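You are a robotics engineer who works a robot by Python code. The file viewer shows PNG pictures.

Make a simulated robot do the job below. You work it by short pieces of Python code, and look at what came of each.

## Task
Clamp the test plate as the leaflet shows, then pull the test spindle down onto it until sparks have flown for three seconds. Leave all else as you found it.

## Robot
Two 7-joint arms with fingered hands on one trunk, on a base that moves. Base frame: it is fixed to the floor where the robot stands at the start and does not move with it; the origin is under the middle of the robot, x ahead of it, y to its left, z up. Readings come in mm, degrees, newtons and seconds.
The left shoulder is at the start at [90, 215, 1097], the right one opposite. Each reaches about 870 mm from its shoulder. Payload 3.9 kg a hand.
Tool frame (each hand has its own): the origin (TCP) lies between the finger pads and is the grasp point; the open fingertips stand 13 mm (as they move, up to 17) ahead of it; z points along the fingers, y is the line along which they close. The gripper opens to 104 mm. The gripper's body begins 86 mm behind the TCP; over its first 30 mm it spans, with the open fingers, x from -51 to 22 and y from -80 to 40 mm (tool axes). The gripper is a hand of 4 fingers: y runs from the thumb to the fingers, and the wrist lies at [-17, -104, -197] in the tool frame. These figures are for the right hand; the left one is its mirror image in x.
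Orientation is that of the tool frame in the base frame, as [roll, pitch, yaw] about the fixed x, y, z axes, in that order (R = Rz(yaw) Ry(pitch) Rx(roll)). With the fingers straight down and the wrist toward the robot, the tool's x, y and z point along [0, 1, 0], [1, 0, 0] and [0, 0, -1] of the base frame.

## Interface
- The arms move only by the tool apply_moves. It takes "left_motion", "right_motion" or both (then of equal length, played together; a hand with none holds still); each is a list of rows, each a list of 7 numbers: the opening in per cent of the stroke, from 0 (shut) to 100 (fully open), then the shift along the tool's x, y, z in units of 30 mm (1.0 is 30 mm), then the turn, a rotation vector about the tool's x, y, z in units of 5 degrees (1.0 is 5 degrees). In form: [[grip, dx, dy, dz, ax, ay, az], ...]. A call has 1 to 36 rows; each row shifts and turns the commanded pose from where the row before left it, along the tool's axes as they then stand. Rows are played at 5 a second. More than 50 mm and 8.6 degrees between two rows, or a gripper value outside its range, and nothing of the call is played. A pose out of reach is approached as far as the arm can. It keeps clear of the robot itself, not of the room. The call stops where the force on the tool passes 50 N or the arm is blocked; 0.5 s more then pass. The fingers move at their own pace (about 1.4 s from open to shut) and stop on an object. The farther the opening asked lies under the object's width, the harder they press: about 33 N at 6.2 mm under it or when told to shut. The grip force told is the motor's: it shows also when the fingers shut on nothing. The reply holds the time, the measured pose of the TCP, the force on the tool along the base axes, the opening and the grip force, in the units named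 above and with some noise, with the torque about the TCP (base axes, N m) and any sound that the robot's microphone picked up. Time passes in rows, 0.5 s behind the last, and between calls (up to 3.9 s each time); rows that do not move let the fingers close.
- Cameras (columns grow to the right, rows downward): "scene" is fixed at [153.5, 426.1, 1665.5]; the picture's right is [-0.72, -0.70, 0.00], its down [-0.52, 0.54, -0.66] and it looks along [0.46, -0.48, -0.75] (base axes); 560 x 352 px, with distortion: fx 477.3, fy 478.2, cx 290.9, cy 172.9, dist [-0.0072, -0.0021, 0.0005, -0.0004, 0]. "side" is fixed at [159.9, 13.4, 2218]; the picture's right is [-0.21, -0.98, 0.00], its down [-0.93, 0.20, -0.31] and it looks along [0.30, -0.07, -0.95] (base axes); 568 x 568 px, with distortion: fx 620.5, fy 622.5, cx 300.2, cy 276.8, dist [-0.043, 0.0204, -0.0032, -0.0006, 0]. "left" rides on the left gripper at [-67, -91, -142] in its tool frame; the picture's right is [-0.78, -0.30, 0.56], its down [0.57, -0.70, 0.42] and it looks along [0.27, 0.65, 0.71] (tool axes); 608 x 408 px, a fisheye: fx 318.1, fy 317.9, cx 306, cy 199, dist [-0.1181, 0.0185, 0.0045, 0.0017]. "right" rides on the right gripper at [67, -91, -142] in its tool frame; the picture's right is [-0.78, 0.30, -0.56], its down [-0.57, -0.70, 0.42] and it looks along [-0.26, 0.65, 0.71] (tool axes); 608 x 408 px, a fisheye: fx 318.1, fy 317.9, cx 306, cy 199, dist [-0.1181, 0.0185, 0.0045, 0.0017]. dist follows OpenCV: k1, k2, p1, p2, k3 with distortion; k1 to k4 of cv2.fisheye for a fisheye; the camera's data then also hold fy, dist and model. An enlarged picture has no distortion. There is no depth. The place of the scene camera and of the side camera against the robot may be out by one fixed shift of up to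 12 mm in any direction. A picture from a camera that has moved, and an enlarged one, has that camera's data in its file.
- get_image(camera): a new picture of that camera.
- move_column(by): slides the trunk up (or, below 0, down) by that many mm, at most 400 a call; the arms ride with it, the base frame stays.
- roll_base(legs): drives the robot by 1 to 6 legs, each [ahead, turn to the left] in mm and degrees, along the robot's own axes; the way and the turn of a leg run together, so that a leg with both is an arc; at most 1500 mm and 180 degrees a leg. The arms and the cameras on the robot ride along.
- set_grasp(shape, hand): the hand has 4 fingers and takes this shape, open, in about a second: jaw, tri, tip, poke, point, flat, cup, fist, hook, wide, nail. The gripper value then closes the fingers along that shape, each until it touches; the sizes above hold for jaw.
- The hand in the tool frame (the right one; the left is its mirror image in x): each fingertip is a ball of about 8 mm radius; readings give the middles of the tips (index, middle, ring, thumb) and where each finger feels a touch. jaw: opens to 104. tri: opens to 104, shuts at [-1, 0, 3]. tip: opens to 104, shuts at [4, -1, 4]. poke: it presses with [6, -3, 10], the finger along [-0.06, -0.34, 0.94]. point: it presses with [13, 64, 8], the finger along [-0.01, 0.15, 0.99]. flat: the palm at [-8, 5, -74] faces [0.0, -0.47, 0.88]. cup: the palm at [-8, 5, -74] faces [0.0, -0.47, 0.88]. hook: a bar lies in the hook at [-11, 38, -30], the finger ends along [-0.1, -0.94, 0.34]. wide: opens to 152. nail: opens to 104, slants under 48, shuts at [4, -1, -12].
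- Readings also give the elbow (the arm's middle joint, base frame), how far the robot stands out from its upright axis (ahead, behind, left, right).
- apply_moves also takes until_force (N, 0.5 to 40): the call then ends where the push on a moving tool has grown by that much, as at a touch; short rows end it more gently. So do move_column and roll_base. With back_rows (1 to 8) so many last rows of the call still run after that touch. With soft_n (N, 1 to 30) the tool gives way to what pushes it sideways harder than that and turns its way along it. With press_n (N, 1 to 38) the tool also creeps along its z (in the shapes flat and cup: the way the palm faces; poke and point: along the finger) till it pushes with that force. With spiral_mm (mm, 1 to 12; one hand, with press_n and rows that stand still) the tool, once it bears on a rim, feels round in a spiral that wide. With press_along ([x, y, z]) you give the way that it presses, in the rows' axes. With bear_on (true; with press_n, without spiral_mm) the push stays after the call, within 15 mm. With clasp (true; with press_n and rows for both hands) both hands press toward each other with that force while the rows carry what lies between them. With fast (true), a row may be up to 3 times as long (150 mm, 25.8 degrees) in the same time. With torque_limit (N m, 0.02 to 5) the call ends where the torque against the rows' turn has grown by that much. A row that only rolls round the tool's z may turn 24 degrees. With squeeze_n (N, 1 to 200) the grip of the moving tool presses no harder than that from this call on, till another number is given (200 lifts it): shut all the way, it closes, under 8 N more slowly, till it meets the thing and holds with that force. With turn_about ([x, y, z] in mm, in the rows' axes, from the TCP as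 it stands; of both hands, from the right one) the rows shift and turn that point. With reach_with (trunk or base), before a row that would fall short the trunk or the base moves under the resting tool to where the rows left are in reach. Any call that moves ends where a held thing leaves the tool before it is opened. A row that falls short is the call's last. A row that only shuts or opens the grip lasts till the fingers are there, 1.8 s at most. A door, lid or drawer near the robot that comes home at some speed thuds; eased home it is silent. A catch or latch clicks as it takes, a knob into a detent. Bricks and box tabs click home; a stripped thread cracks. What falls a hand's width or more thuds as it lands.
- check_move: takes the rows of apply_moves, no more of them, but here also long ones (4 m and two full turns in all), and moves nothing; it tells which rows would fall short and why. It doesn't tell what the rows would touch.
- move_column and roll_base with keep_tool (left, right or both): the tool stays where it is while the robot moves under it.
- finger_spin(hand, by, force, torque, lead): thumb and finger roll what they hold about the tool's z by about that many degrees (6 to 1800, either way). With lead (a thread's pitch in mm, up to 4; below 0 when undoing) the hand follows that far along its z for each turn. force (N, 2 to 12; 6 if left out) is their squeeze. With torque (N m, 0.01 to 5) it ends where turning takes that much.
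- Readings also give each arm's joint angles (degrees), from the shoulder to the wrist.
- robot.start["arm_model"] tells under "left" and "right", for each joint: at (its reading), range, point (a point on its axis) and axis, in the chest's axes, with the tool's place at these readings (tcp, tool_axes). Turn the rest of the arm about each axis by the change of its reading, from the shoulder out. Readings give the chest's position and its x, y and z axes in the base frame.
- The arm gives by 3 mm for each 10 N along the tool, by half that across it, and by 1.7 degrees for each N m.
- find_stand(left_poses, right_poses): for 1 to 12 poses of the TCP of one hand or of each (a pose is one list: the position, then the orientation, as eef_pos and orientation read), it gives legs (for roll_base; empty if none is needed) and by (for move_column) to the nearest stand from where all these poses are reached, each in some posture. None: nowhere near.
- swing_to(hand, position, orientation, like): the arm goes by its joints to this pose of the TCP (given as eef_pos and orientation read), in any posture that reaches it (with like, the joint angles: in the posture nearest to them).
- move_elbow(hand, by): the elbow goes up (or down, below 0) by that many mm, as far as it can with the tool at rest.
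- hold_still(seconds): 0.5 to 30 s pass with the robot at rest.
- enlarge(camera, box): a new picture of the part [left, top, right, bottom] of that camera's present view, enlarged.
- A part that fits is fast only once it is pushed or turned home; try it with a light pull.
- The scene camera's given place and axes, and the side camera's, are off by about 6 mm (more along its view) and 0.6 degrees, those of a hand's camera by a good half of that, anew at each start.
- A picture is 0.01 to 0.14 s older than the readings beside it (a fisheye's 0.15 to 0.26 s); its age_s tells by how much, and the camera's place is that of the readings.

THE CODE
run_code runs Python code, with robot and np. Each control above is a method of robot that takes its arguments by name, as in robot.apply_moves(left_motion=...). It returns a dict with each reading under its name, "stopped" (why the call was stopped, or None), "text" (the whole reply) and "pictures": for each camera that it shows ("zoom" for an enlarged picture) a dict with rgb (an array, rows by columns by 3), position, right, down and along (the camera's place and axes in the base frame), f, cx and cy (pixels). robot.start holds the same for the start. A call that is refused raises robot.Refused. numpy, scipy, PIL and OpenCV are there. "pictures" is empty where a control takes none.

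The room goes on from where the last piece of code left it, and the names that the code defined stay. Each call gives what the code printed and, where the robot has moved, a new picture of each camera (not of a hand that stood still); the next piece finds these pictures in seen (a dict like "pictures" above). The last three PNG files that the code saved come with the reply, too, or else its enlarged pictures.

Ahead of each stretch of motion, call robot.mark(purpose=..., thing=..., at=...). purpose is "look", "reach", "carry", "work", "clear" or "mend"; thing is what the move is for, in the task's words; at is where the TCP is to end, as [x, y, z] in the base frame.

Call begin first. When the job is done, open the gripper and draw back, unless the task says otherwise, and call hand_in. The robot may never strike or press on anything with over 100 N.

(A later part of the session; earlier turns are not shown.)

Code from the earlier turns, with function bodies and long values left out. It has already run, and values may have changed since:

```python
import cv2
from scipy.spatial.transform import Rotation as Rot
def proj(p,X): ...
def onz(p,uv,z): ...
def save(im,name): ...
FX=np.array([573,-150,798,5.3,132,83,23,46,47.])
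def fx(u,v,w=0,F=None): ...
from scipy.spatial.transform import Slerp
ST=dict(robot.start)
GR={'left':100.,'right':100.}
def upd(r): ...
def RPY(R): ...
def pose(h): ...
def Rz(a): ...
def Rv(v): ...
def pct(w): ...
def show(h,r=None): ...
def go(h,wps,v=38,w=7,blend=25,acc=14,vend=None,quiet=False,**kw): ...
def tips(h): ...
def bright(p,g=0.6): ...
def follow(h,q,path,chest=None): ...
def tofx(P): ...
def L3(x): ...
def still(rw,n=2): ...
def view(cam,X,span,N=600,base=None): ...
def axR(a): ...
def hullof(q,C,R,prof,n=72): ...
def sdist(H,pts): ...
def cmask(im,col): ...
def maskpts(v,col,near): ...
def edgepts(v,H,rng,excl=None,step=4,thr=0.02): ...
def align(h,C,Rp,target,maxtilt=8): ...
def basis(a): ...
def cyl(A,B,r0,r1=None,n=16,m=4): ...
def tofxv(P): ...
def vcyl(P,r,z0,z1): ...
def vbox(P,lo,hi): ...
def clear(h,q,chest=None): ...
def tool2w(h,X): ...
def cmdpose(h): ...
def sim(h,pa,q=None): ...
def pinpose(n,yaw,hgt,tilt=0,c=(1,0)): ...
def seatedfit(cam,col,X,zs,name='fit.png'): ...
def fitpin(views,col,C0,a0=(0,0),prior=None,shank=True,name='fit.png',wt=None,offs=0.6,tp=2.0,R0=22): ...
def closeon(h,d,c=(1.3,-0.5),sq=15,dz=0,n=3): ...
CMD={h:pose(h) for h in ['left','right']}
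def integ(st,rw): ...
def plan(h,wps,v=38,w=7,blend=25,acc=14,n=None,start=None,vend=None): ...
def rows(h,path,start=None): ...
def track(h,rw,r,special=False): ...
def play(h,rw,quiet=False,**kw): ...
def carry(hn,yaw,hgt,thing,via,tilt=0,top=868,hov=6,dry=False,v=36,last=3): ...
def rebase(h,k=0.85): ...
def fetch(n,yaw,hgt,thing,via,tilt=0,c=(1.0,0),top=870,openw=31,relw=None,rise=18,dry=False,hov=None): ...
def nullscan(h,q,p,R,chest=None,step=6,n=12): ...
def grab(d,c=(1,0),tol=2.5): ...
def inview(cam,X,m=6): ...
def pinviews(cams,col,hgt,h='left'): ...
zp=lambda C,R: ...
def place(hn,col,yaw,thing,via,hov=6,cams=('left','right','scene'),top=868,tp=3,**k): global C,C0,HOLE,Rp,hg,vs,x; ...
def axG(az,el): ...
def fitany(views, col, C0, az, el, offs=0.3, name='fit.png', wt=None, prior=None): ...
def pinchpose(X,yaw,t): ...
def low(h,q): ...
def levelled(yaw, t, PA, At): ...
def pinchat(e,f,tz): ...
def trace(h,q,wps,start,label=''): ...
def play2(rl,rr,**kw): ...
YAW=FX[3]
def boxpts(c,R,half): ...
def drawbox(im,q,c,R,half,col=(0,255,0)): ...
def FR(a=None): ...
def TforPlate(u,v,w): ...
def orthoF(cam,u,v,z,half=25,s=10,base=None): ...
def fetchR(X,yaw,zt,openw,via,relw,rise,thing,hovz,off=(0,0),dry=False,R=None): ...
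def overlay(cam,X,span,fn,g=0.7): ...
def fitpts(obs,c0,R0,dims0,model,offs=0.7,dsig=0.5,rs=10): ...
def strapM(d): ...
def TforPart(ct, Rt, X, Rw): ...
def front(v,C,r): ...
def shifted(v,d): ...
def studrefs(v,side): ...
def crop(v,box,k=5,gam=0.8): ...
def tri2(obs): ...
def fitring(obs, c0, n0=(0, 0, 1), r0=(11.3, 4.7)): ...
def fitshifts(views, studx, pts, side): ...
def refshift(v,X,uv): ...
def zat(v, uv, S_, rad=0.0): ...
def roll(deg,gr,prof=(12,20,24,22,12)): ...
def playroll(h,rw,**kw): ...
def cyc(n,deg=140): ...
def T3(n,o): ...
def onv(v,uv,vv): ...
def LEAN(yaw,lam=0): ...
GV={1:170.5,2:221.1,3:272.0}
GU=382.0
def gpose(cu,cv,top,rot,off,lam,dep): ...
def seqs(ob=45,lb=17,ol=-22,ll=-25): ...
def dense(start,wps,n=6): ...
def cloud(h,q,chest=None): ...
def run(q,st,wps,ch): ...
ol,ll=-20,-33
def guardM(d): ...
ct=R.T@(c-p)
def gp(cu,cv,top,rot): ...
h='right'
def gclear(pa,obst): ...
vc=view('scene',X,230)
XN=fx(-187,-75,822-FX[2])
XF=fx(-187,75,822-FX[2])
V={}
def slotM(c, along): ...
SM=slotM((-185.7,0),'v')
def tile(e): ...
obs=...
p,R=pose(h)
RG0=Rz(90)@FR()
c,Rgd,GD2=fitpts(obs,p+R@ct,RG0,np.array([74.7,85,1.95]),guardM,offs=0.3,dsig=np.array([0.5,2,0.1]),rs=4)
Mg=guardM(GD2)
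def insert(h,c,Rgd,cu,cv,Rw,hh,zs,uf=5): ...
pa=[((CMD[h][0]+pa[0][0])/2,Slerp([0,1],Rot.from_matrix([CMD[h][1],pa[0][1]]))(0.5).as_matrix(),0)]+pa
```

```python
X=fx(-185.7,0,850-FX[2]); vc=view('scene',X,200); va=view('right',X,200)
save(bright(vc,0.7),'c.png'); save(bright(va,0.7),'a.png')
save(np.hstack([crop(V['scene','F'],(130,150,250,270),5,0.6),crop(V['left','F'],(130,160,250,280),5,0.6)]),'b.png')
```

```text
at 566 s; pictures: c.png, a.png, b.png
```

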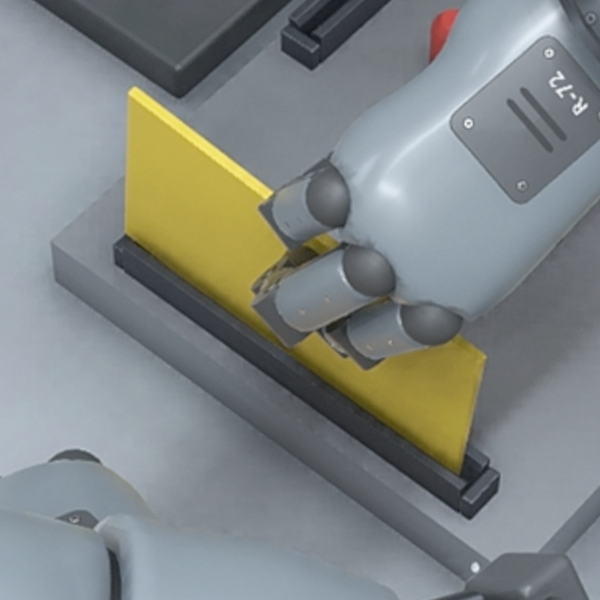

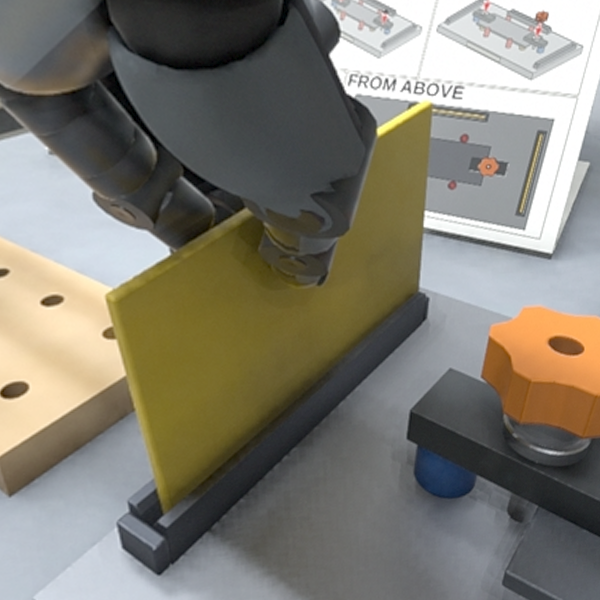

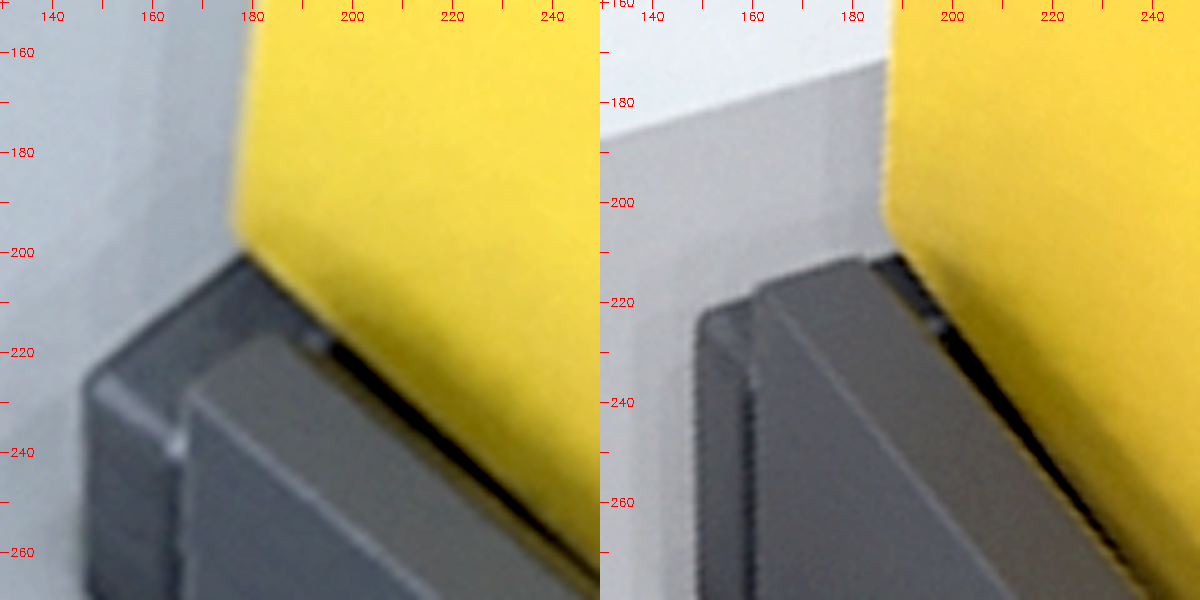

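```python
obs=[(shifted(V['side','N'],(1,0)),{'BLb':(194,183),'BLf':(220,183)}),
(shifted(V['side','F'],(1.5,0)),{'TRb':(203,29),'TRf':(229,29)}),
(shifted(V['scene','F'],(2,0)),{'BRb':(176,197)}),
(shifted(V['left','F'],(2,-2)),{'BRb':(186,205)}),
(shifted(vc,(1.2,0)),{'TRb':(128,92),'TRf':(137,86),'TLf':(486,356)})]
p,R=pose(h)
c,Rgd,GD3=fitpts(obs,p+R@ct,Rz(90)@FR()@Rv([0,-4.5,0]),np.array([74.8,86,1.9]),guardM,offs=0.3,dsig=np.array([0.2,0.7,0.1]),rs=3)
Mg=guardM(GD3)
for k in('TLm','TRm','BLm','BRm'): print(k,tofx(c+Rgd@np.array(Mg[k])))
print(Rot.from_matrix(RG0.T@Rgd).as_rotvec(degrees=True))
```

```text
cost 2.5 rot [-0.22 -0.46 -0.52] dims [74.79 85.79  1.91] offs [ 0.    0.    0.01 -0.   -0.1  -0.01 -0.14 -0.14 -0.05  0.01]
TLm [-186.28  -75.39  888.84]
TRm [-184.99   73.62  901.72]
BLm [-185.82  -68.01  803.38]
BRm [-184.53   81.    816.25]
[-0.29 -4.94 -0.51]
at 566 s; pictures: none, as the robot has not moved
```

```python
p,R=pose(h); ct=R.T@(c-p); Rt=R.T@Rgd; pc,Rc=CMD[h]
def byBL(vb_,zb,ang):
    Rw=Rz(-0.2)@RG0@Rv([0,ang,0]); org=fx(-185.7,vb_,zb-FX[2])-Rw@np.array(Mg['BLm'])
    T,R2=TforPart(ct,Rt,org,Rw); return (pc+(T-p),Rc@R.T@R2,0)
pa=[byBL(-70.5,804.8,-4.94),byBL(-73.3,805.2,-4.94),byBL(-74.4,805.2,-4.7),byBL(-74.6,805.2,-3.8),byBL(-74.7,805.2,-2.6),byBL(-74.7,805.2,-1.3),byBL(-74.7,805.0,-0.3),byBL(-74.7,804.0,0),byBL(-74.7,803.0,0),byBL(-74.7,802.0,0),byBL(-74.7,801.2,0)]
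print(sim(h,pa)); print([tofx(q[0]) for q in pa[:3]],tofx(p))
robot.mark(purpose='mend',thing='guard',at=L3(pa[-3][0]))
r=play(h,rows(h,pa),until_force=4)
for cam in('side','scene','left','right'):
    V[cam,'N']=view(cam,XN,60,N=400); V[cam,'F']=view(cam,XF,60,N=400)
save(tile('N'),'a.png'); save(tile('F'),'b.png')
```

```text
('clear', (45, 'wrist', 'disc'), 'ikerr', np.float64(0.0), 'q', array([ 96.,  65., -87., 124.,  88., -31., -24.]))
[array([-185.31,  -19.44,  880.03]), array([-185.31,  -22.24,  880.43]), array([-185.31,  -23.03,  880.21])] [-185.49  -16.95  878.6 ]
right t 568.6 pos [536.4  30.7 873.4] rpy [ 178.2   28.8 -171.9] F [-2.2  0.4  0.5] w 0.1 gf 24.4 | stop stopped in row 11 (right hand): the force on the tool changed by as much as was asked; the commanded pose now lies on the row's line, as far along as the tool got
    right_fingertips: [[8.2, 6.6, 4.8], [-11.1, 6.7, 3.2], [-30.0, -4.4, -64.4], [0.0, -6.6, 2.5]]
    right_touch: [[8.2, 2.2, 2.7], [-11.9, 1.6, 2.8], -, [-0.6, -1.4, 2.9]]
    right joints allow a turn about the tool's z of: [130.0, -150.0]
    stopped in row 11 (right hand): the force on the tool changed by as much as was asked; the commanded pose now lies on the row's line, as far along as the tool got
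    meas-cmd [-0.43  0.04  0.26]
at 569 s; pictures: scene, right, side, a.png, b.png
```

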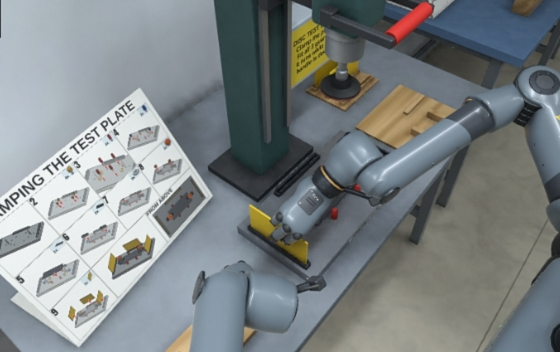

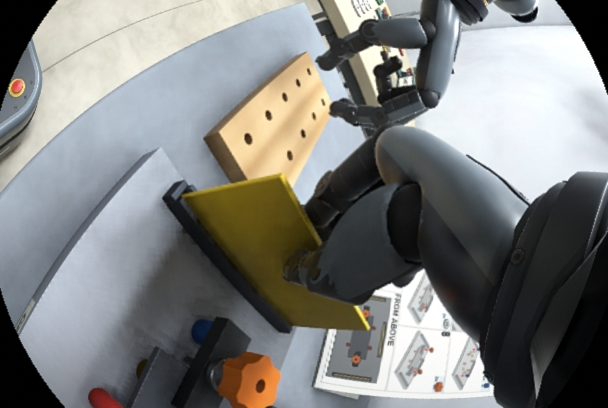

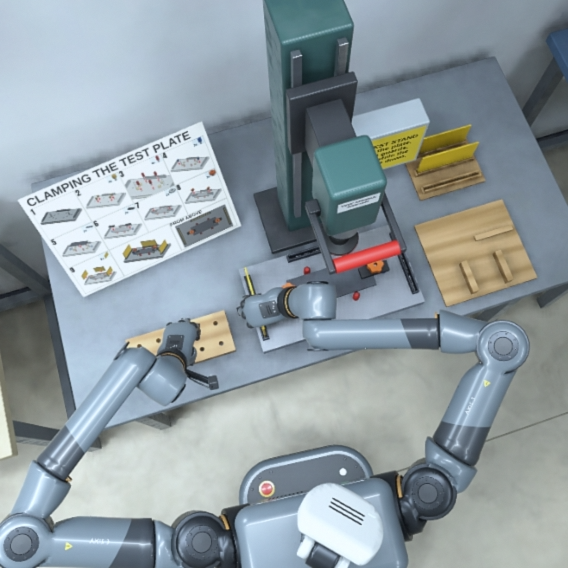

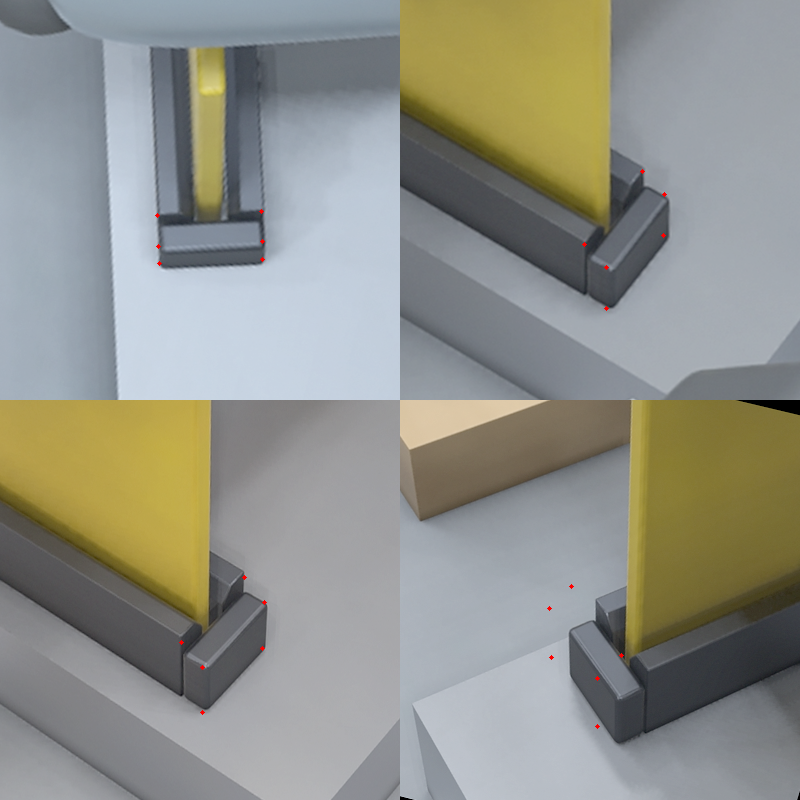

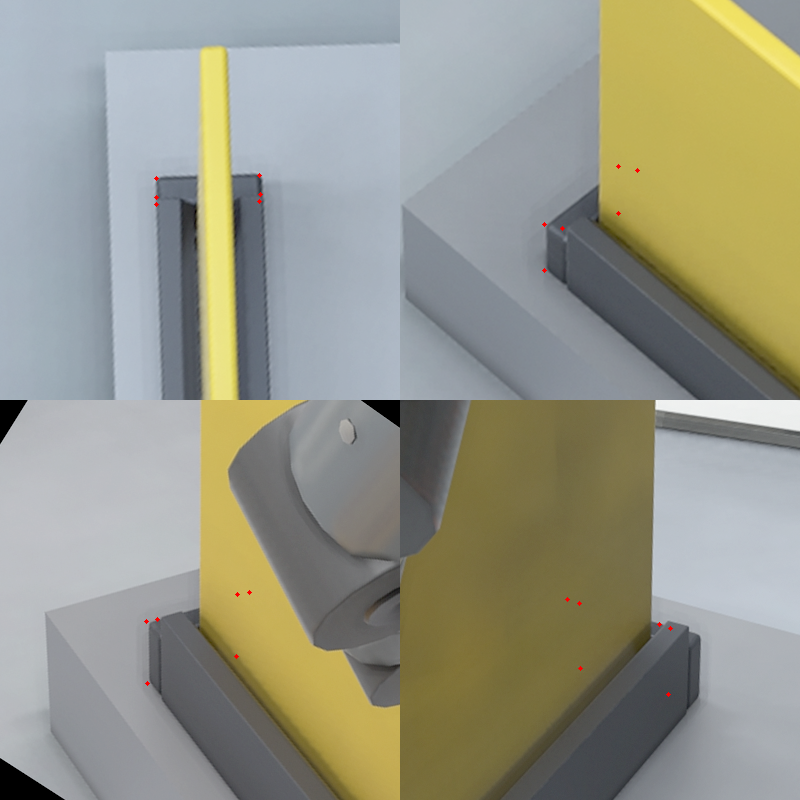

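```python
def onu(v,uv,uu):
    a=tofx(onz(v,uv,800.)); b=tofx(onz(v,uv,900.)); t=(uu-a[0])/(b[0]-a[0]); return a+t*(b-a)
print('near top',onv(shifted(V['side','N'],(1,0)),(211,94),-75.5),'far top',onv(shifted(V['side','F'],(1.5,0)),(214,47),74.1))
h='right'
CMD[h]=pose(h); p0,R0=CMD[h]; g=pct(24); GR[h]=g
ob,lb=44,16
W_=[(p0+[0,0,42],R0),gpose(-95,-40,918,80,ol,ll,11),gpose(90,-42,914,55,0,-15,11),gpose(GU-15,-15,918,0,ob,lb,6)]
pa=plan(h,[(a,b,g) for a,b in W_],v=38,w=7.5,acc=8,blend=[8,30,40],vend=5); print(len(pa),sim(h,pa))
rw=[[g,0,0,0,0,0,0]]+rows(h,pa); txt=robot.check_move(right_motion=rw)['text']; print(txt[:100])
for q in pa[:8]: print(tofx(q[0]))
GR[h]=0
```

```text
near top [-185.59  -75.5   890.97] far top [-185.24   74.1   892.77]
21 ('clear', (33, 'wrist', 'disc'), 'ikerr', np.float64(0.0), 'q', array([ 91.,  94., -94.,  64., 135., -62., -20.]))
every row is in reach
right fingertips at the last pose, as now bent (base frame): [[600.0, -554.0, 
[-184.15  -16.57  882.02]
[-184.15  -16.57  898.42]
[-177.73  -19.81  914.75]
[-149.31  -34.11  911.98]
[-116.03  -50.35  908.79]
[-80.79 -57.36 906.71]
[-43.62 -54.55 905.84]
[ -6.33 -51.04 905.04]
at 569 s; pictures: scene, side
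```

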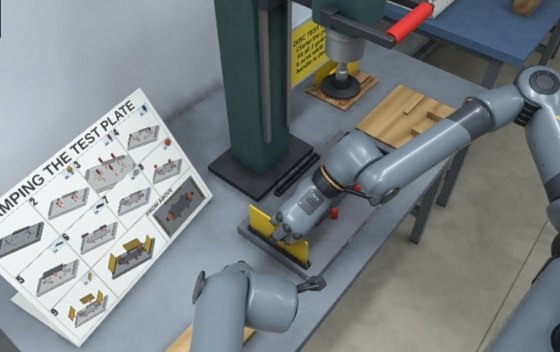

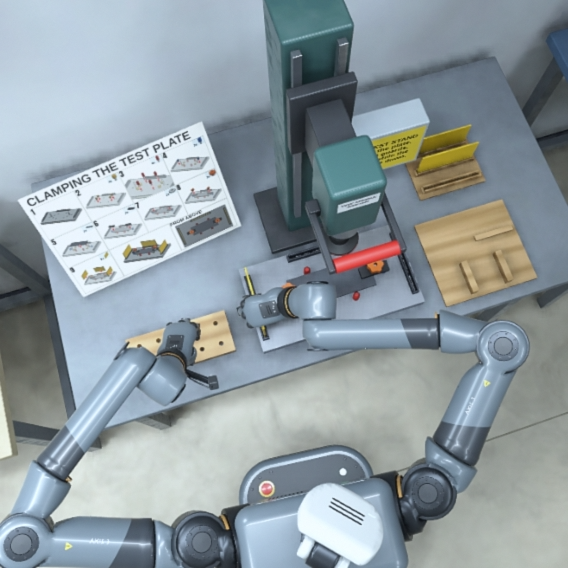

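```python
GR[h]=g
W_=[(p0+FR()@np.array([0,-28,54.]),R0),gpose(-95,-42,928,80,ol,ll,11),gpose(90,-42,916,55,0,-15,11),gpose(GU-15,-15,918,0,ob,lb,6)]
pa=plan(h,[(a,b,g) for a,b in W_],v=38,w=7.5,acc=8,blend=[10,30,40],vend=5); print(len(pa),sim(h,pa))
rw=[[g,0,0,0,0,0,0]]+rows(h,pa); txt=robot.check_move(right_motion=rw)['text']; print(txt[:100])
for q in pa[:7]: print(tofx(q[0]))
assert 'every row' in txt and sim(h,pa)[1][0]>25
robot.mark(purpose='reach',thing='guard',at=L3(gpose(GU,GV[2],872,0,ob,lb,6)[0]))
r=play(h,rw,squeeze_n=200)
vb=view('side',fx(-185.7,0,850-FX[2]),220); vl=view('left',fx(-185.7,0,850-FX[2]),220); save(np.hstack([bright(vb,0.8),bright(vl,0.8)]),'a.png'); print(r['right_joint angles'])
```

```text
21 ('clear', (42, 'wrist', 'disc'), 'ikerr', np.float64(0.0), 'q', array([ 91.,  94., -93.,  64., 135., -62., -20.]))
every row is in reach
right fingertips at the last pose, as now bent (base frame): [[599.0, -553.0, 
[-184.15  -20.62  881.21]
[-184.15  -28.35  896.12]
[-184.15  -39.77  918.13]
[-162.39  -48.92  924.76]
[-125.49  -56.28  920.28]
[-88.24 -59.66 916.53]
[-50.59 -56.69 913.95]
right t 574.5 pos [ 592.4 -562.   911. ] rpy [-179.7  -15.9   95.1] F [-0.6  0.  -0.6] w 24.3 gf 0.1 | stop None
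    right_fingertips: [[9.4, 20.3, 3.8], [-11.4, 19.5, 4.2], [-30.0, -7.2, -53.4], [-1.0, -21.0, 3.6]]
    right joints allow a turn about the tool's z of: [130.0, -20.0]
    meas-cmd [-0.2  -0.15 -0.7 ]
[89.7, 94.1, -91.5, 63.5, 134.3, -62.4, -19.4]
at 574 s; pictures: scene, right, side, a.png
```

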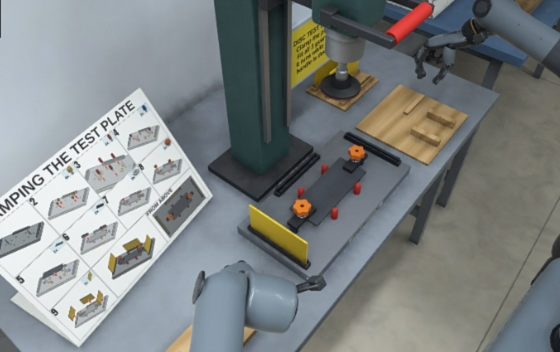

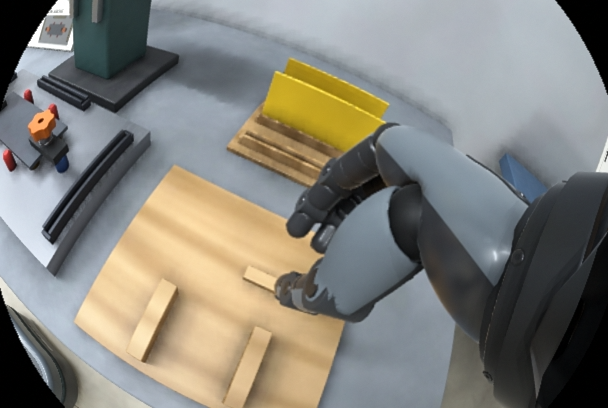

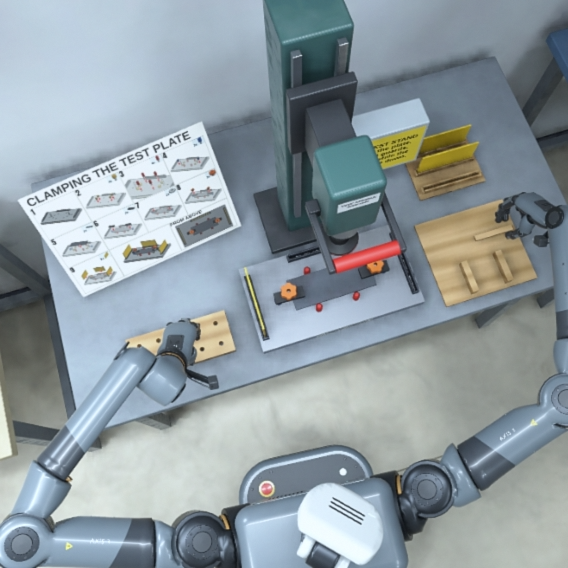

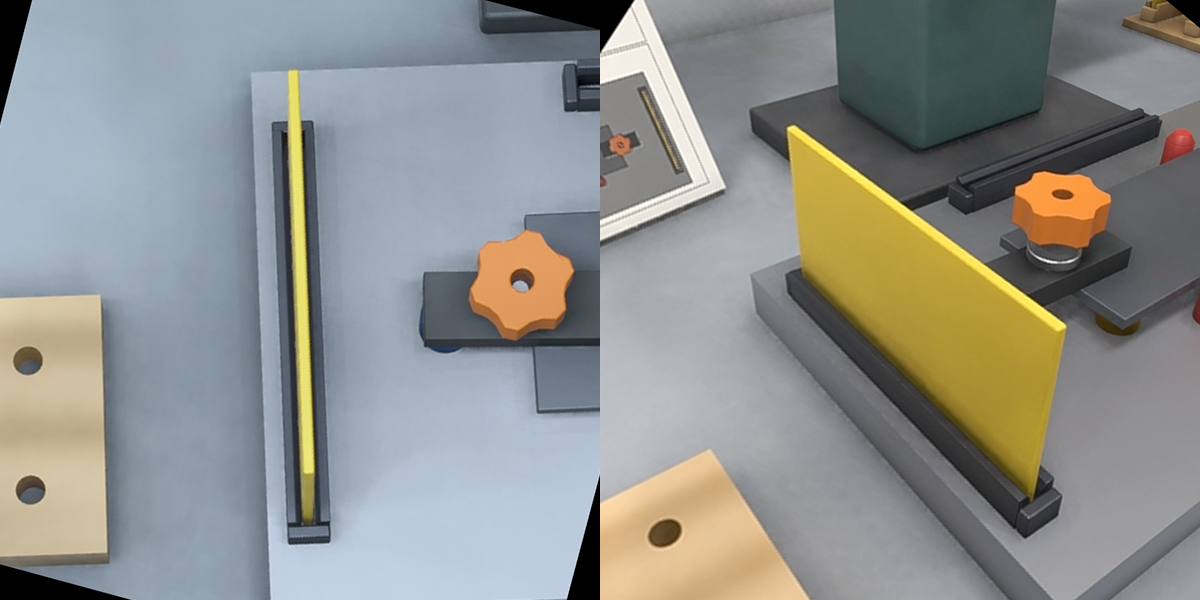

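```python
r=upd(robot.roll_base(legs=[[165,0]]))
for hh in('left','right'): CMD[hh]=pose(hh); show(hh,r)
print([l for l in r['text'].split('\n') if 'robot x' in l or 'chest' in l or 'sound' in l])
```

```text
left t 575.8 pos [646.3 187.9 872.9] rpy [179.9   0.   78.3] F [-0.1  0.1 -0.5] w 28.4 gf 0.1 | stop None
    left_fingertips: [[-8.6, 22.0, 4.3], [11.3, 21.4, 2.4], [30.3, -6.9, -54.1], [-0.3, -22.9, 3.0]]
right t 575.8 pos [ 763.  -561.7  907.9] rpy [-179.5  -16.    95.2] F [ 0.5 -0.3 -0.2] w 24.3 gf 0.0 | stop None
    right_fingertips: [[9.4, 20.3, 3.8], [-11.4, 19.5, 4.2], [-30.0, -7.2, -53.4], [-1.0, -21.0, 3.6]]
['robot x, y, heading: [166.9, -2.6, 0.0]', 'chest position: [170.6, -0.6, 1000.3]', 'chest axes: [[1.0, -0.0011, -0.0045], [0.0011, 1.0, 0.0001], [0.0045, -0.0001, 1.0]]']
at 576 s; pictures: scene, right, left, side
```

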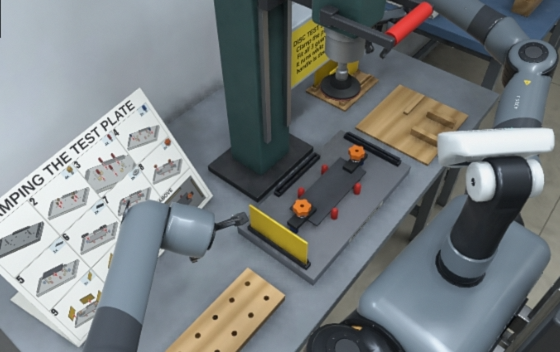

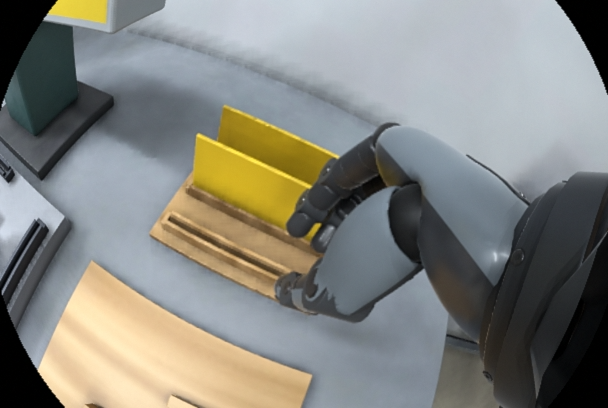

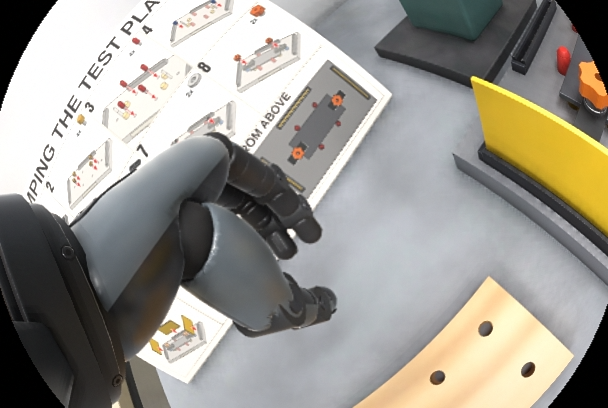

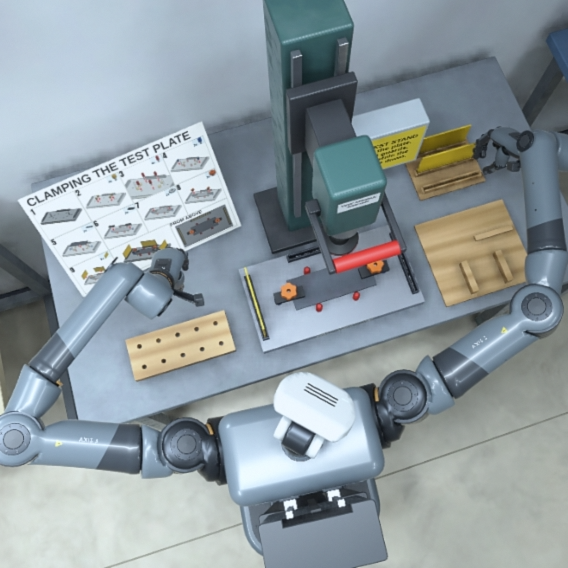

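```python
h='right'; g=pct(22)
Th,Rg=gpose(GU,GV[2],901,0,ob,lb,6); Th=Th+Rg@np.array([0,1.0,0])
pa=plan(h,[(Th+[-6,0,9],Rg,g),(Th,Rg,g)],v=26,acc=8,blend=8,vend=4); print(len(pa),sim(h,pa))
rw=rows(h,pa); txt=robot.check_move(right_motion=rw+rows(h,[(Th+[0,0,-31],Rg,g)],start=(Th,Rg)))['text']; print(txt[:100])
assert 'every row' in txt
r=play(h,still(rw,2))
X=fx(GU,GV[2],870-FX[2])
va=view('right',X,220); vb=view('side',X,220)
save(bright(va,0.8),'a.png'); save(bright(vb,0.8),'b.png')
```

```text
6 ('clear', (136, 'cam', 'sign'), 'ikerr', np.float64(0.0), 'q', array([ 87.,  75., -88.,  37., 135., -67., -25.]))
every row is in reach
right fingertips at the last pose, as now bent (base frame): [[846.0, -543.0, 
right t 577.5 pos [ 828.  -554.5  898. ] rpy [179.8 -16.1  95.5] F [-0.3  0.7  0.7] w 22.6 gf 0.0 | stop None
    left_mean force: [0.11, -0.03, -0.08]
    right_mean force: [0.16, -0.03, 0.2]
    right_fingertips: [[7.5, 18.5, 3.8], [-11.8, 19.0, 4.3], [-30.0, -7.2, -53.4], [0.1, -20.6, 3.0]]
    right joints allow a turn about the tool's z of: [100.0, 0.0]
    meas-cmd [-1.51  0.3   2.1 ]
at 577 s; pictures: scene, right, left, side, a.png, b.png
```

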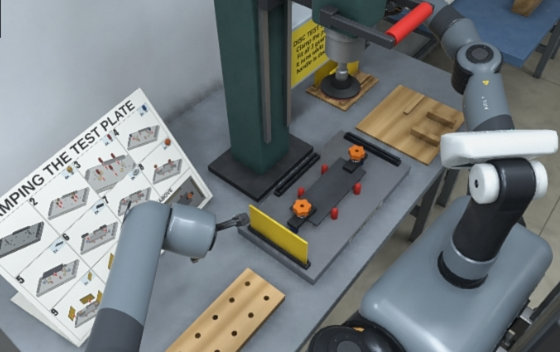

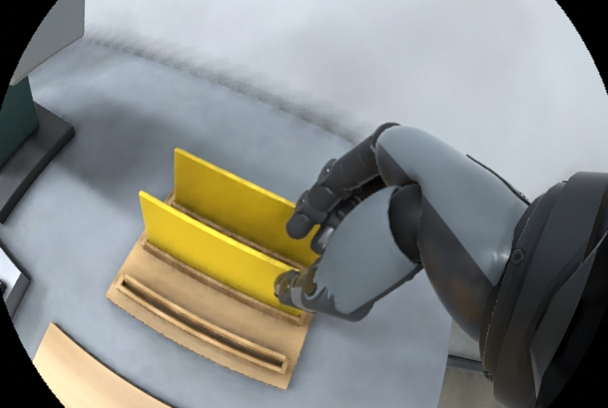

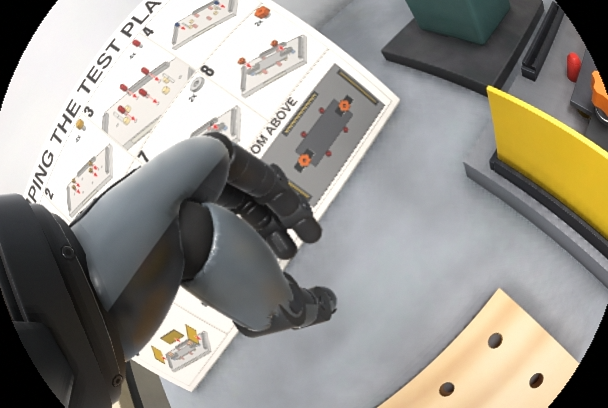

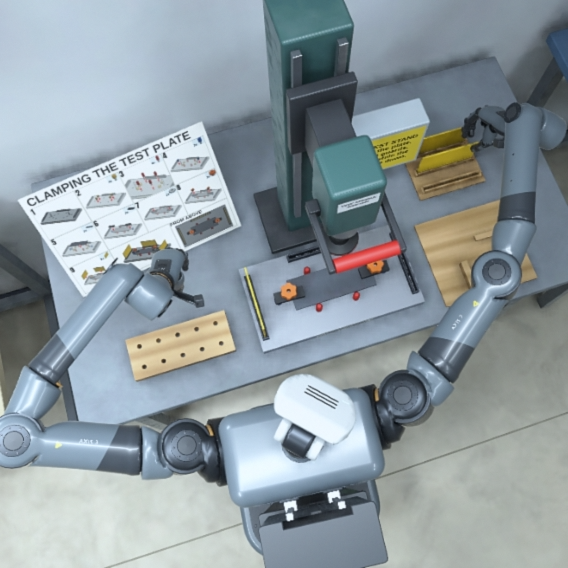

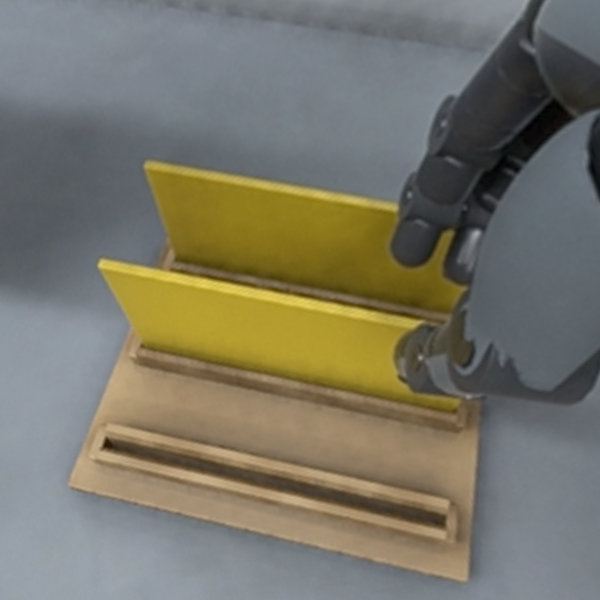

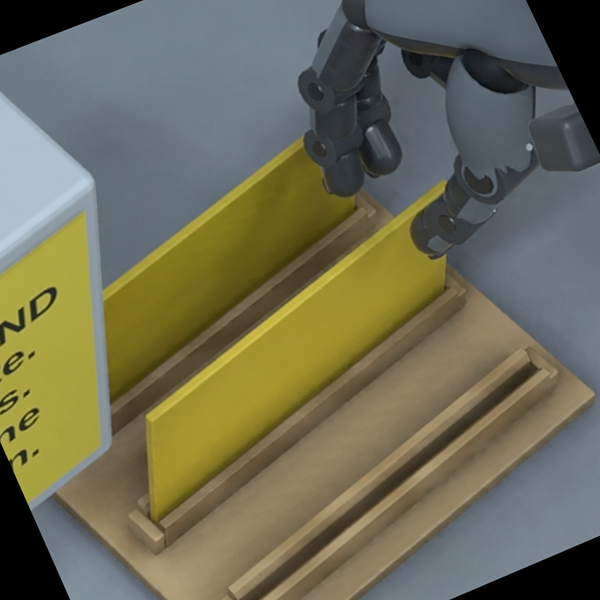

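```python
p,R=pose(h)
for z in(872,869):
    A=onz(va,(101,263),z); B=onz(va,(420,324),z); print(z,tofx(A),tofx(B),(R.T@(A-p)+[-1,2.5,-1])[1],(R.T@(B-p)+[-1,2.5,-1])[1])
A,e=tri2([(va,(101,263)),(vb,(150,417))]); print(tofx(A),e)
I,e1=tri2([(va,(413,245)),(vb,(343,176))]); Tb,e2=tri2([(va,(420,362)),(vb,(433,238))]); print(tofx(I),e1,tofx(Tb),e2,[tofx(t) for t in tips(h)[[0,3]]])
print(tofx(onz(vb,(343,176),896)),tofx(onz(vb,(433,238),895)),tofx(onz(vb,(445,182),872)),tofx(onz(vb,(150,417),872)))
```

```text
872 [305.76 219.4  872.  ] [425.88 219.72 872.  ] 2.1698109272651602 2.1361529989323387
869 [304.15 221.   869.  ] [426.24 221.32 869.  ] 3.762185695184601 3.7279771364090957
[306.75 219.11 874.07] [0.72, 0.72]
[417.68 235.88 897.28] [1.04, 1.04] [424.71 195.53 894.64] [0.55, 0.55] [array([417.06, 238.48, 896.49]), array([424.51, 199.4 , 895.08])]
[419.   237.51 896.  ] [424.66 195.98 895.  ] [456.05 221.08 872.  ] [307.7  220.86 872.  ]
at 577 s; pictures: none, as the robot has not moved
```

```python
h='right'
rebase(h); p0,R0=CMD[h]; g=GR[h]; R2=LEAN(YAW,lb)
T=p0+R0@np.array([0,3.0,0])+[0,0,-(p[2]-863.5)]
r=go(h,[(T+[0,0,22],R2,g),(T,R2,g)],v=12,acc=5,blend=6,until_force=4)
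if r['stopped'] is None: r=play(h,[[0,0,0,0,0,0,0]]*2,squeeze_n=28)
va=view('right',X,220); vb=view('side',X,220)
save(np.hstack([bright(va,0.8),bright(vb,0.8)]),'a.png')
```

```text
right t 579.3 pos [ 830.8 -554.3  863.1] rpy [-179.9  -15.7   95.4] F [ 0.8 -0.2  0.2] w 22.6 gf 0.1 | stop None
    right_fingertips: [[7.5, 18.5, 3.8], [-11.8, 19.0, 4.3], [-30.0, -7.2, -53.4], [0.1, -20.6, 3.0]]
    right joints allow a turn about the tool's z of: [90.0, 0.0]
    meas-cmd [-0.29 -0.03 -0.07]
right t 581.0 pos [ 830.9 -554.3  863.5] rpy [-179.9  -15.8   95.3] F [0.4 0.5 0.1] w 0.2 gf 27.6 | stop None
    left_mean force: [-0.16, 0.26, -0.02]
    right_mean force: [-0.03, 0.03, 0.07]
    right_fingertips: [[6.4, 5.0, 5.2], [-10.7, 5.9, 2.8], [-29.2, -7.0, -58.2], [0.0, -9.2, 1.8]]
    right_touch: [[7.1, 1.2, 5.0], [-11.3, 1.3, 3.0], -, [0.1, -2.8, 1.8]]
    right joints allow a turn about the tool's z of: [90.0, 0.0]
    meas-cmd [-0.13 -0.02  0.23]
at 581 s; pictures: scene, right, side, a.png
```

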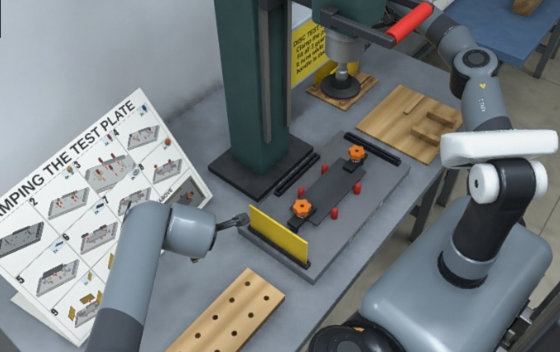

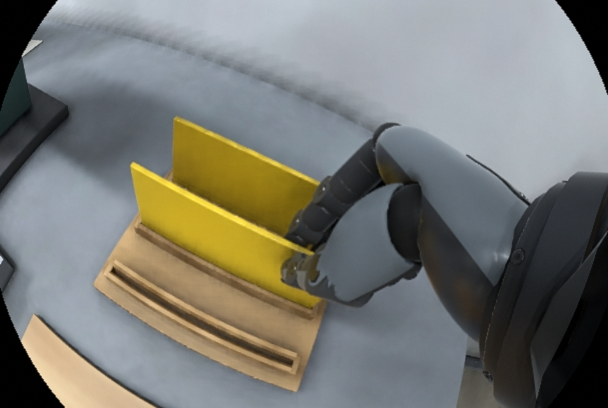

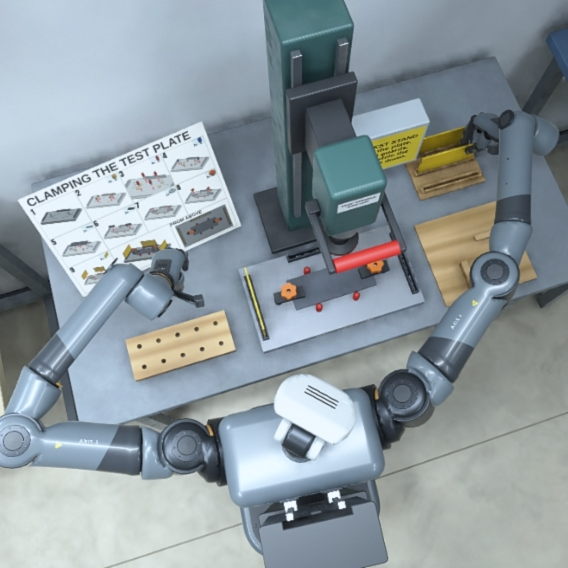

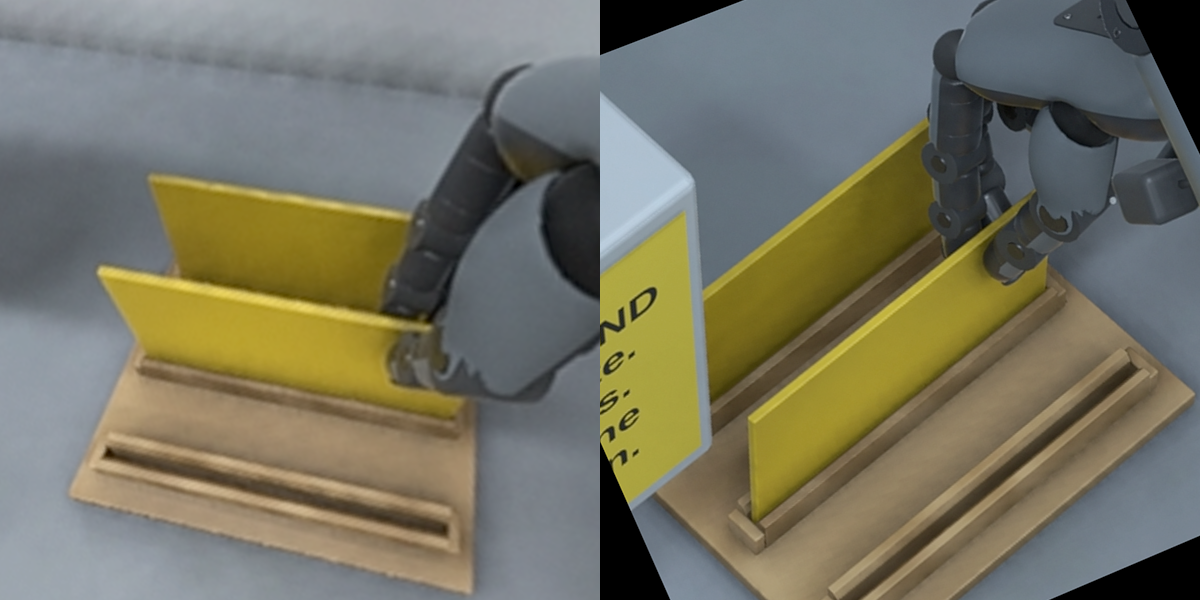

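```python
h='right'
p0,R0=CMD[h]
robot.mark(purpose='carry',thing='guard',at=L3(gpose(0,92.3,890,0,ob,lb,8)[0]))
r=play(h,still(rows(h,[(p0+[0,0,z],R0,0) for z in(3,8,15,23,30)]),2),until_force=8)
print(r['right_wrist_torque'])
p,R=pose(h); X=fx(GU,GV[2],865-FX[2])
va=view('right',X,230); vb=view('side',X,230)
save(bright(va,0.8),'a.png'); save(bright(vb,0.8),'b.png')
```

```text
right t 582.8 pos [ 829.4 -554.8  892.2] rpy [-179.8  -15.7   95.2] F [ 0.3 -0.1 -0.7] w 0.2 gf 28.1 | stop None
    left_mean force: [-0.32, -0.04, -0.05]
    right_mean force: [-0.42, -0.16, -1.46]
    right_fingertips: [[6.4, 5.0, 5.2], [-10.7, 5.9, 2.8], [-29.1, -5.2, -63.6], [0.2, -8.7, 3.7]]
    right_touch: [[7.0, -0.1, 5.2], [-11.2, -0.4, 1.9], -, [0.3, -3.9, 2.6]]
    right joints allow a turn about the tool's z of: [90.0, 0.0]
    meas-cmd [-1.14 -0.36 -0.75]
[-0.06, -0.04, -0.01]
at 583 s; pictures: scene, right, side, a.png, b.png
```

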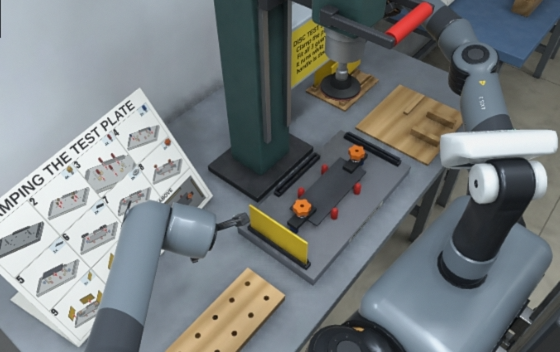

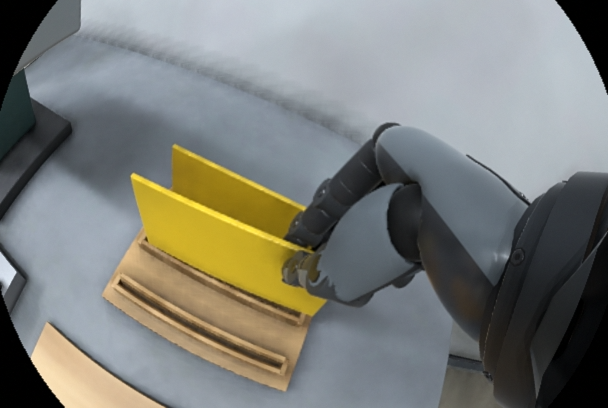

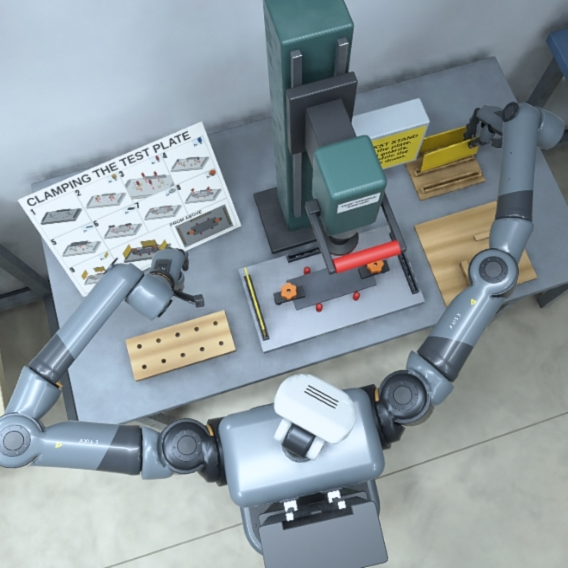

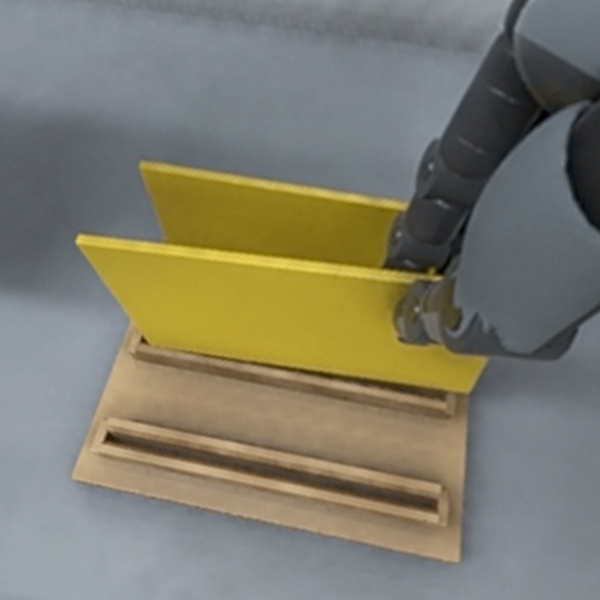

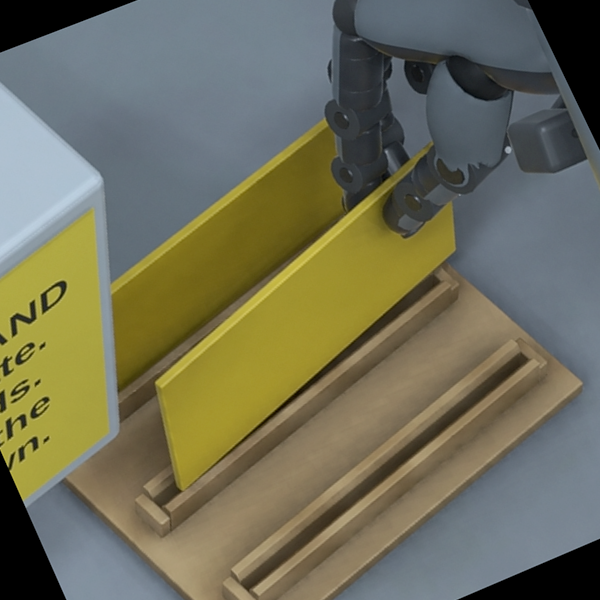

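```python
obs=[(va,{'TLf':(75,245),'TLb':(79,235),'BLf':(151,346),'BRf':(470,394)}),
     (vb,{'TLf':(162,388),'TLb':(155,382),'BLf':(183,492),'BLb':(177,486),'BRf':(456,248)})]
c,Rgd,GD4=fitpts(obs,fx(GU,GV[2],898-FX[2]),FR()@Rv([0,-5,0]),np.array([74.8,85.8,1.9]),guardM,offs=1.5,dsig=np.array([0.2,0.7,0.1]),rs=5)
Mg=guardM(GD4)
for k in('TLm','TRm','BLm','BRm'): print(k,tofx(c+Rgd@np.array(Mg[k])))
print(Rot.from_matrix(FR().T@Rgd).as_rotvec(degrees=True)); ct=R.T@(c-p); Rt=R.T@Rgd; print(ct)
T,R2=gp(0,92.3,910,0); print(tofx(T),RPY(R2))
```

```text
cost 9.6 rot [0.32 0.93 0.84] dims [75.09 85.39  1.89] offs [-0.    0.    1.08 -3.86]
TLm [303.37 215.57 890.79]
TRm [453.05 217.97 902.82]
BLm [310.23 214.34 805.69]
BRm [459.91 216.74 817.71]
[-0.86 -4.6   0.88]
[47.05 -4.62  8.46]
[ 47.14  96.26 901.66] [179.33 -20.31  94.59]
at 583 s; pictures: none, as the robot has not moved
```

```python
h='right'
rebase(h)
W_=[gp(GU-2,208,915,0),gp(GU-40,112,919,0),gp(170,88,919,0),gp(6,90,917,0),gp(0,91,910.5,0)]
pa=plan(h,[(a,b,0) for a,b in W_],v=30,w=4,acc=5,blend=[10,35,30,6],vend=3); print(len(pa),sim(h,pa))
OB3={'kR':([86,-20,800],[125,20,867]),'g3':([305,269,780],[458,275,873]),'rack':([298,160,780],[465,282,803]),'slotR':([177,-82,800],[194,82,820]),'slotB':([-82,84,800],[82,101,820])}
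print(gclear(pa[1:],OB3))
for (q,e),w_ in list(zip(follow(h,ST['right_joint angles'],pa),pa))[-8:]: print(tofx(w_[0]),clear(h,q),q.round(),round(e,1))
rw=rows(h,pa); txt=robot.check_move(right_motion=rw+rows(h,[(pa[-1][0]+[0,0,-21],pa[-1][1],0)],start=pa[-1][:2]))['text']; print(txt[:200])
```

```text
22 ('clear', (8, 'hand', 'column'), 'ikerr', np.float64(0.0), 'q', array([ 90., 107., -85., 141.,  83., -42.,  65.]))
(5.3, 'slotB')
[172.18  92.51 910.11] (30, 'hand', 'sign') [ 91. 117. -87. 129. 107. -43.  32.] 0.0
[143.49  92.86 909.76] (30, 'hand', 'sign') [ 91. 115. -86. 133. 102. -42.  39.] 0.0
[115.75  93.2  909.42] (30, 'hand', 'sign') [ 91. 114. -86. 136.  97. -42.  46.] 0.0
[ 92.3   93.48 909.13] (29, 'hand', 'sign') [ 91. 112. -85. 138.  93. -42.  53.] 0.0
[ 73.42  93.71 908.9 ] (25, 'cam', 'disc') [ 91. 110. -85. 139.  89. -42.  57.] 0.0
[ 59.12  93.89 908.73] (16, 'hand', 'column') [ 91. 108. -84. 140.  86. -43.  61.] 0.0
[ 50.68  94.4  905.77] (10, 'hand', 'column') [ 91. 107. -85. 141.  84. -43.  64.] 0.0
[ 47.14  94.96 902.16] (8, 'hand', 'column') [ 90. 107. -85. 141.  83. -42.  65.] 0.0
every row is in reach
right fingertips at the last pose, as now bent (base frame): [[675.0, -180.0, 881.0], [677.0, -197.0, 876.0], [669.0, -239.0, 932.0], [662.0, -188.0, 880.0]]
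at 583 s; pictures: scene, side
```

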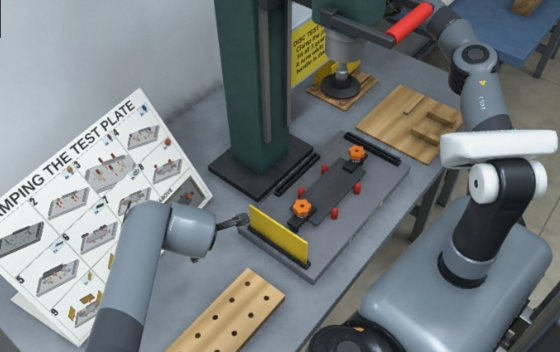

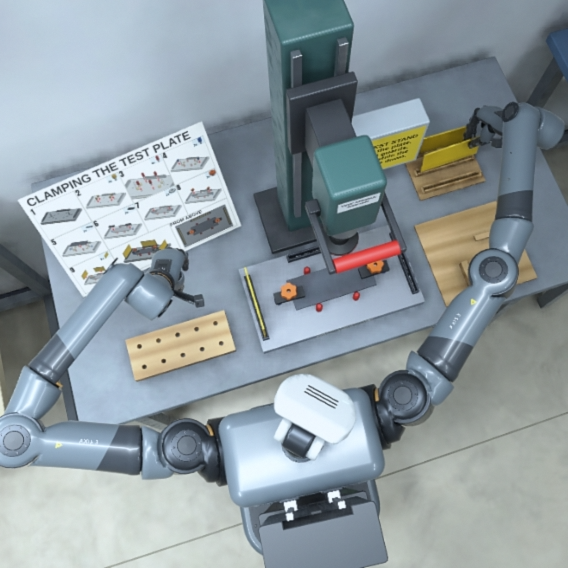

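```python
W_=[gp(GU-2,208,915,0),gp(GU-40,112,919,0),gp(170,88,920,0),gp(7,90,918,0),gp(0,91,912.3,0)]
pa=plan(h,[(a,b,0) for a,b in W_],v=30,w=4,acc=5,blend=[10,35,30,6],vend=3)
r=play(h,still(rows(h,pa),2)); print(r['right_joint angles'],clear(h,r['right_joint angles']))
X=fx(0,92,865-FX[2])
va=view('right',X,230); vb=view('side',X,230); vc=view('scene',X,230)
save(bright(va,0.8),'a.png'); save(bright(vb,0.8),'b.png'); save(bright(vc,0.8),'c.png')
```

```text
right t 587.7 pos [ 670.8 -189.4  905. ] rpy [179.3 -20.6  94.6] F [ 0.6 -0.3 -1.3] w 0.2 gf 27.8 | stop None
    left_mean force: [-0.01, -0.22, 0.2]
    right_mean force: [0.29, 0.11, -1.0]
    right_fingertips: [[6.4, 5.0, 5.2], [-10.7, 5.9, 2.8], [-29.1, -5.2, -63.6], [0.4, -9.2, 1.6]]
    right_touch: [[7.9, 1.0, 4.2], [-11.3, 0.8, 1.0], -, [0.1, -3.3, 2.6]]
    right joints allow a turn about the tool's z of: [120.0, -220.0]
    meas-cmd [ 1.45 -0.03  0.73]
[81.2, 106.3, -74.5, 140.7, 83.9, -42.9, 64.7] (7, 'hand', 'column')
at 588 s; pictures: scene, right, side, a.png, b.png, c.png
```

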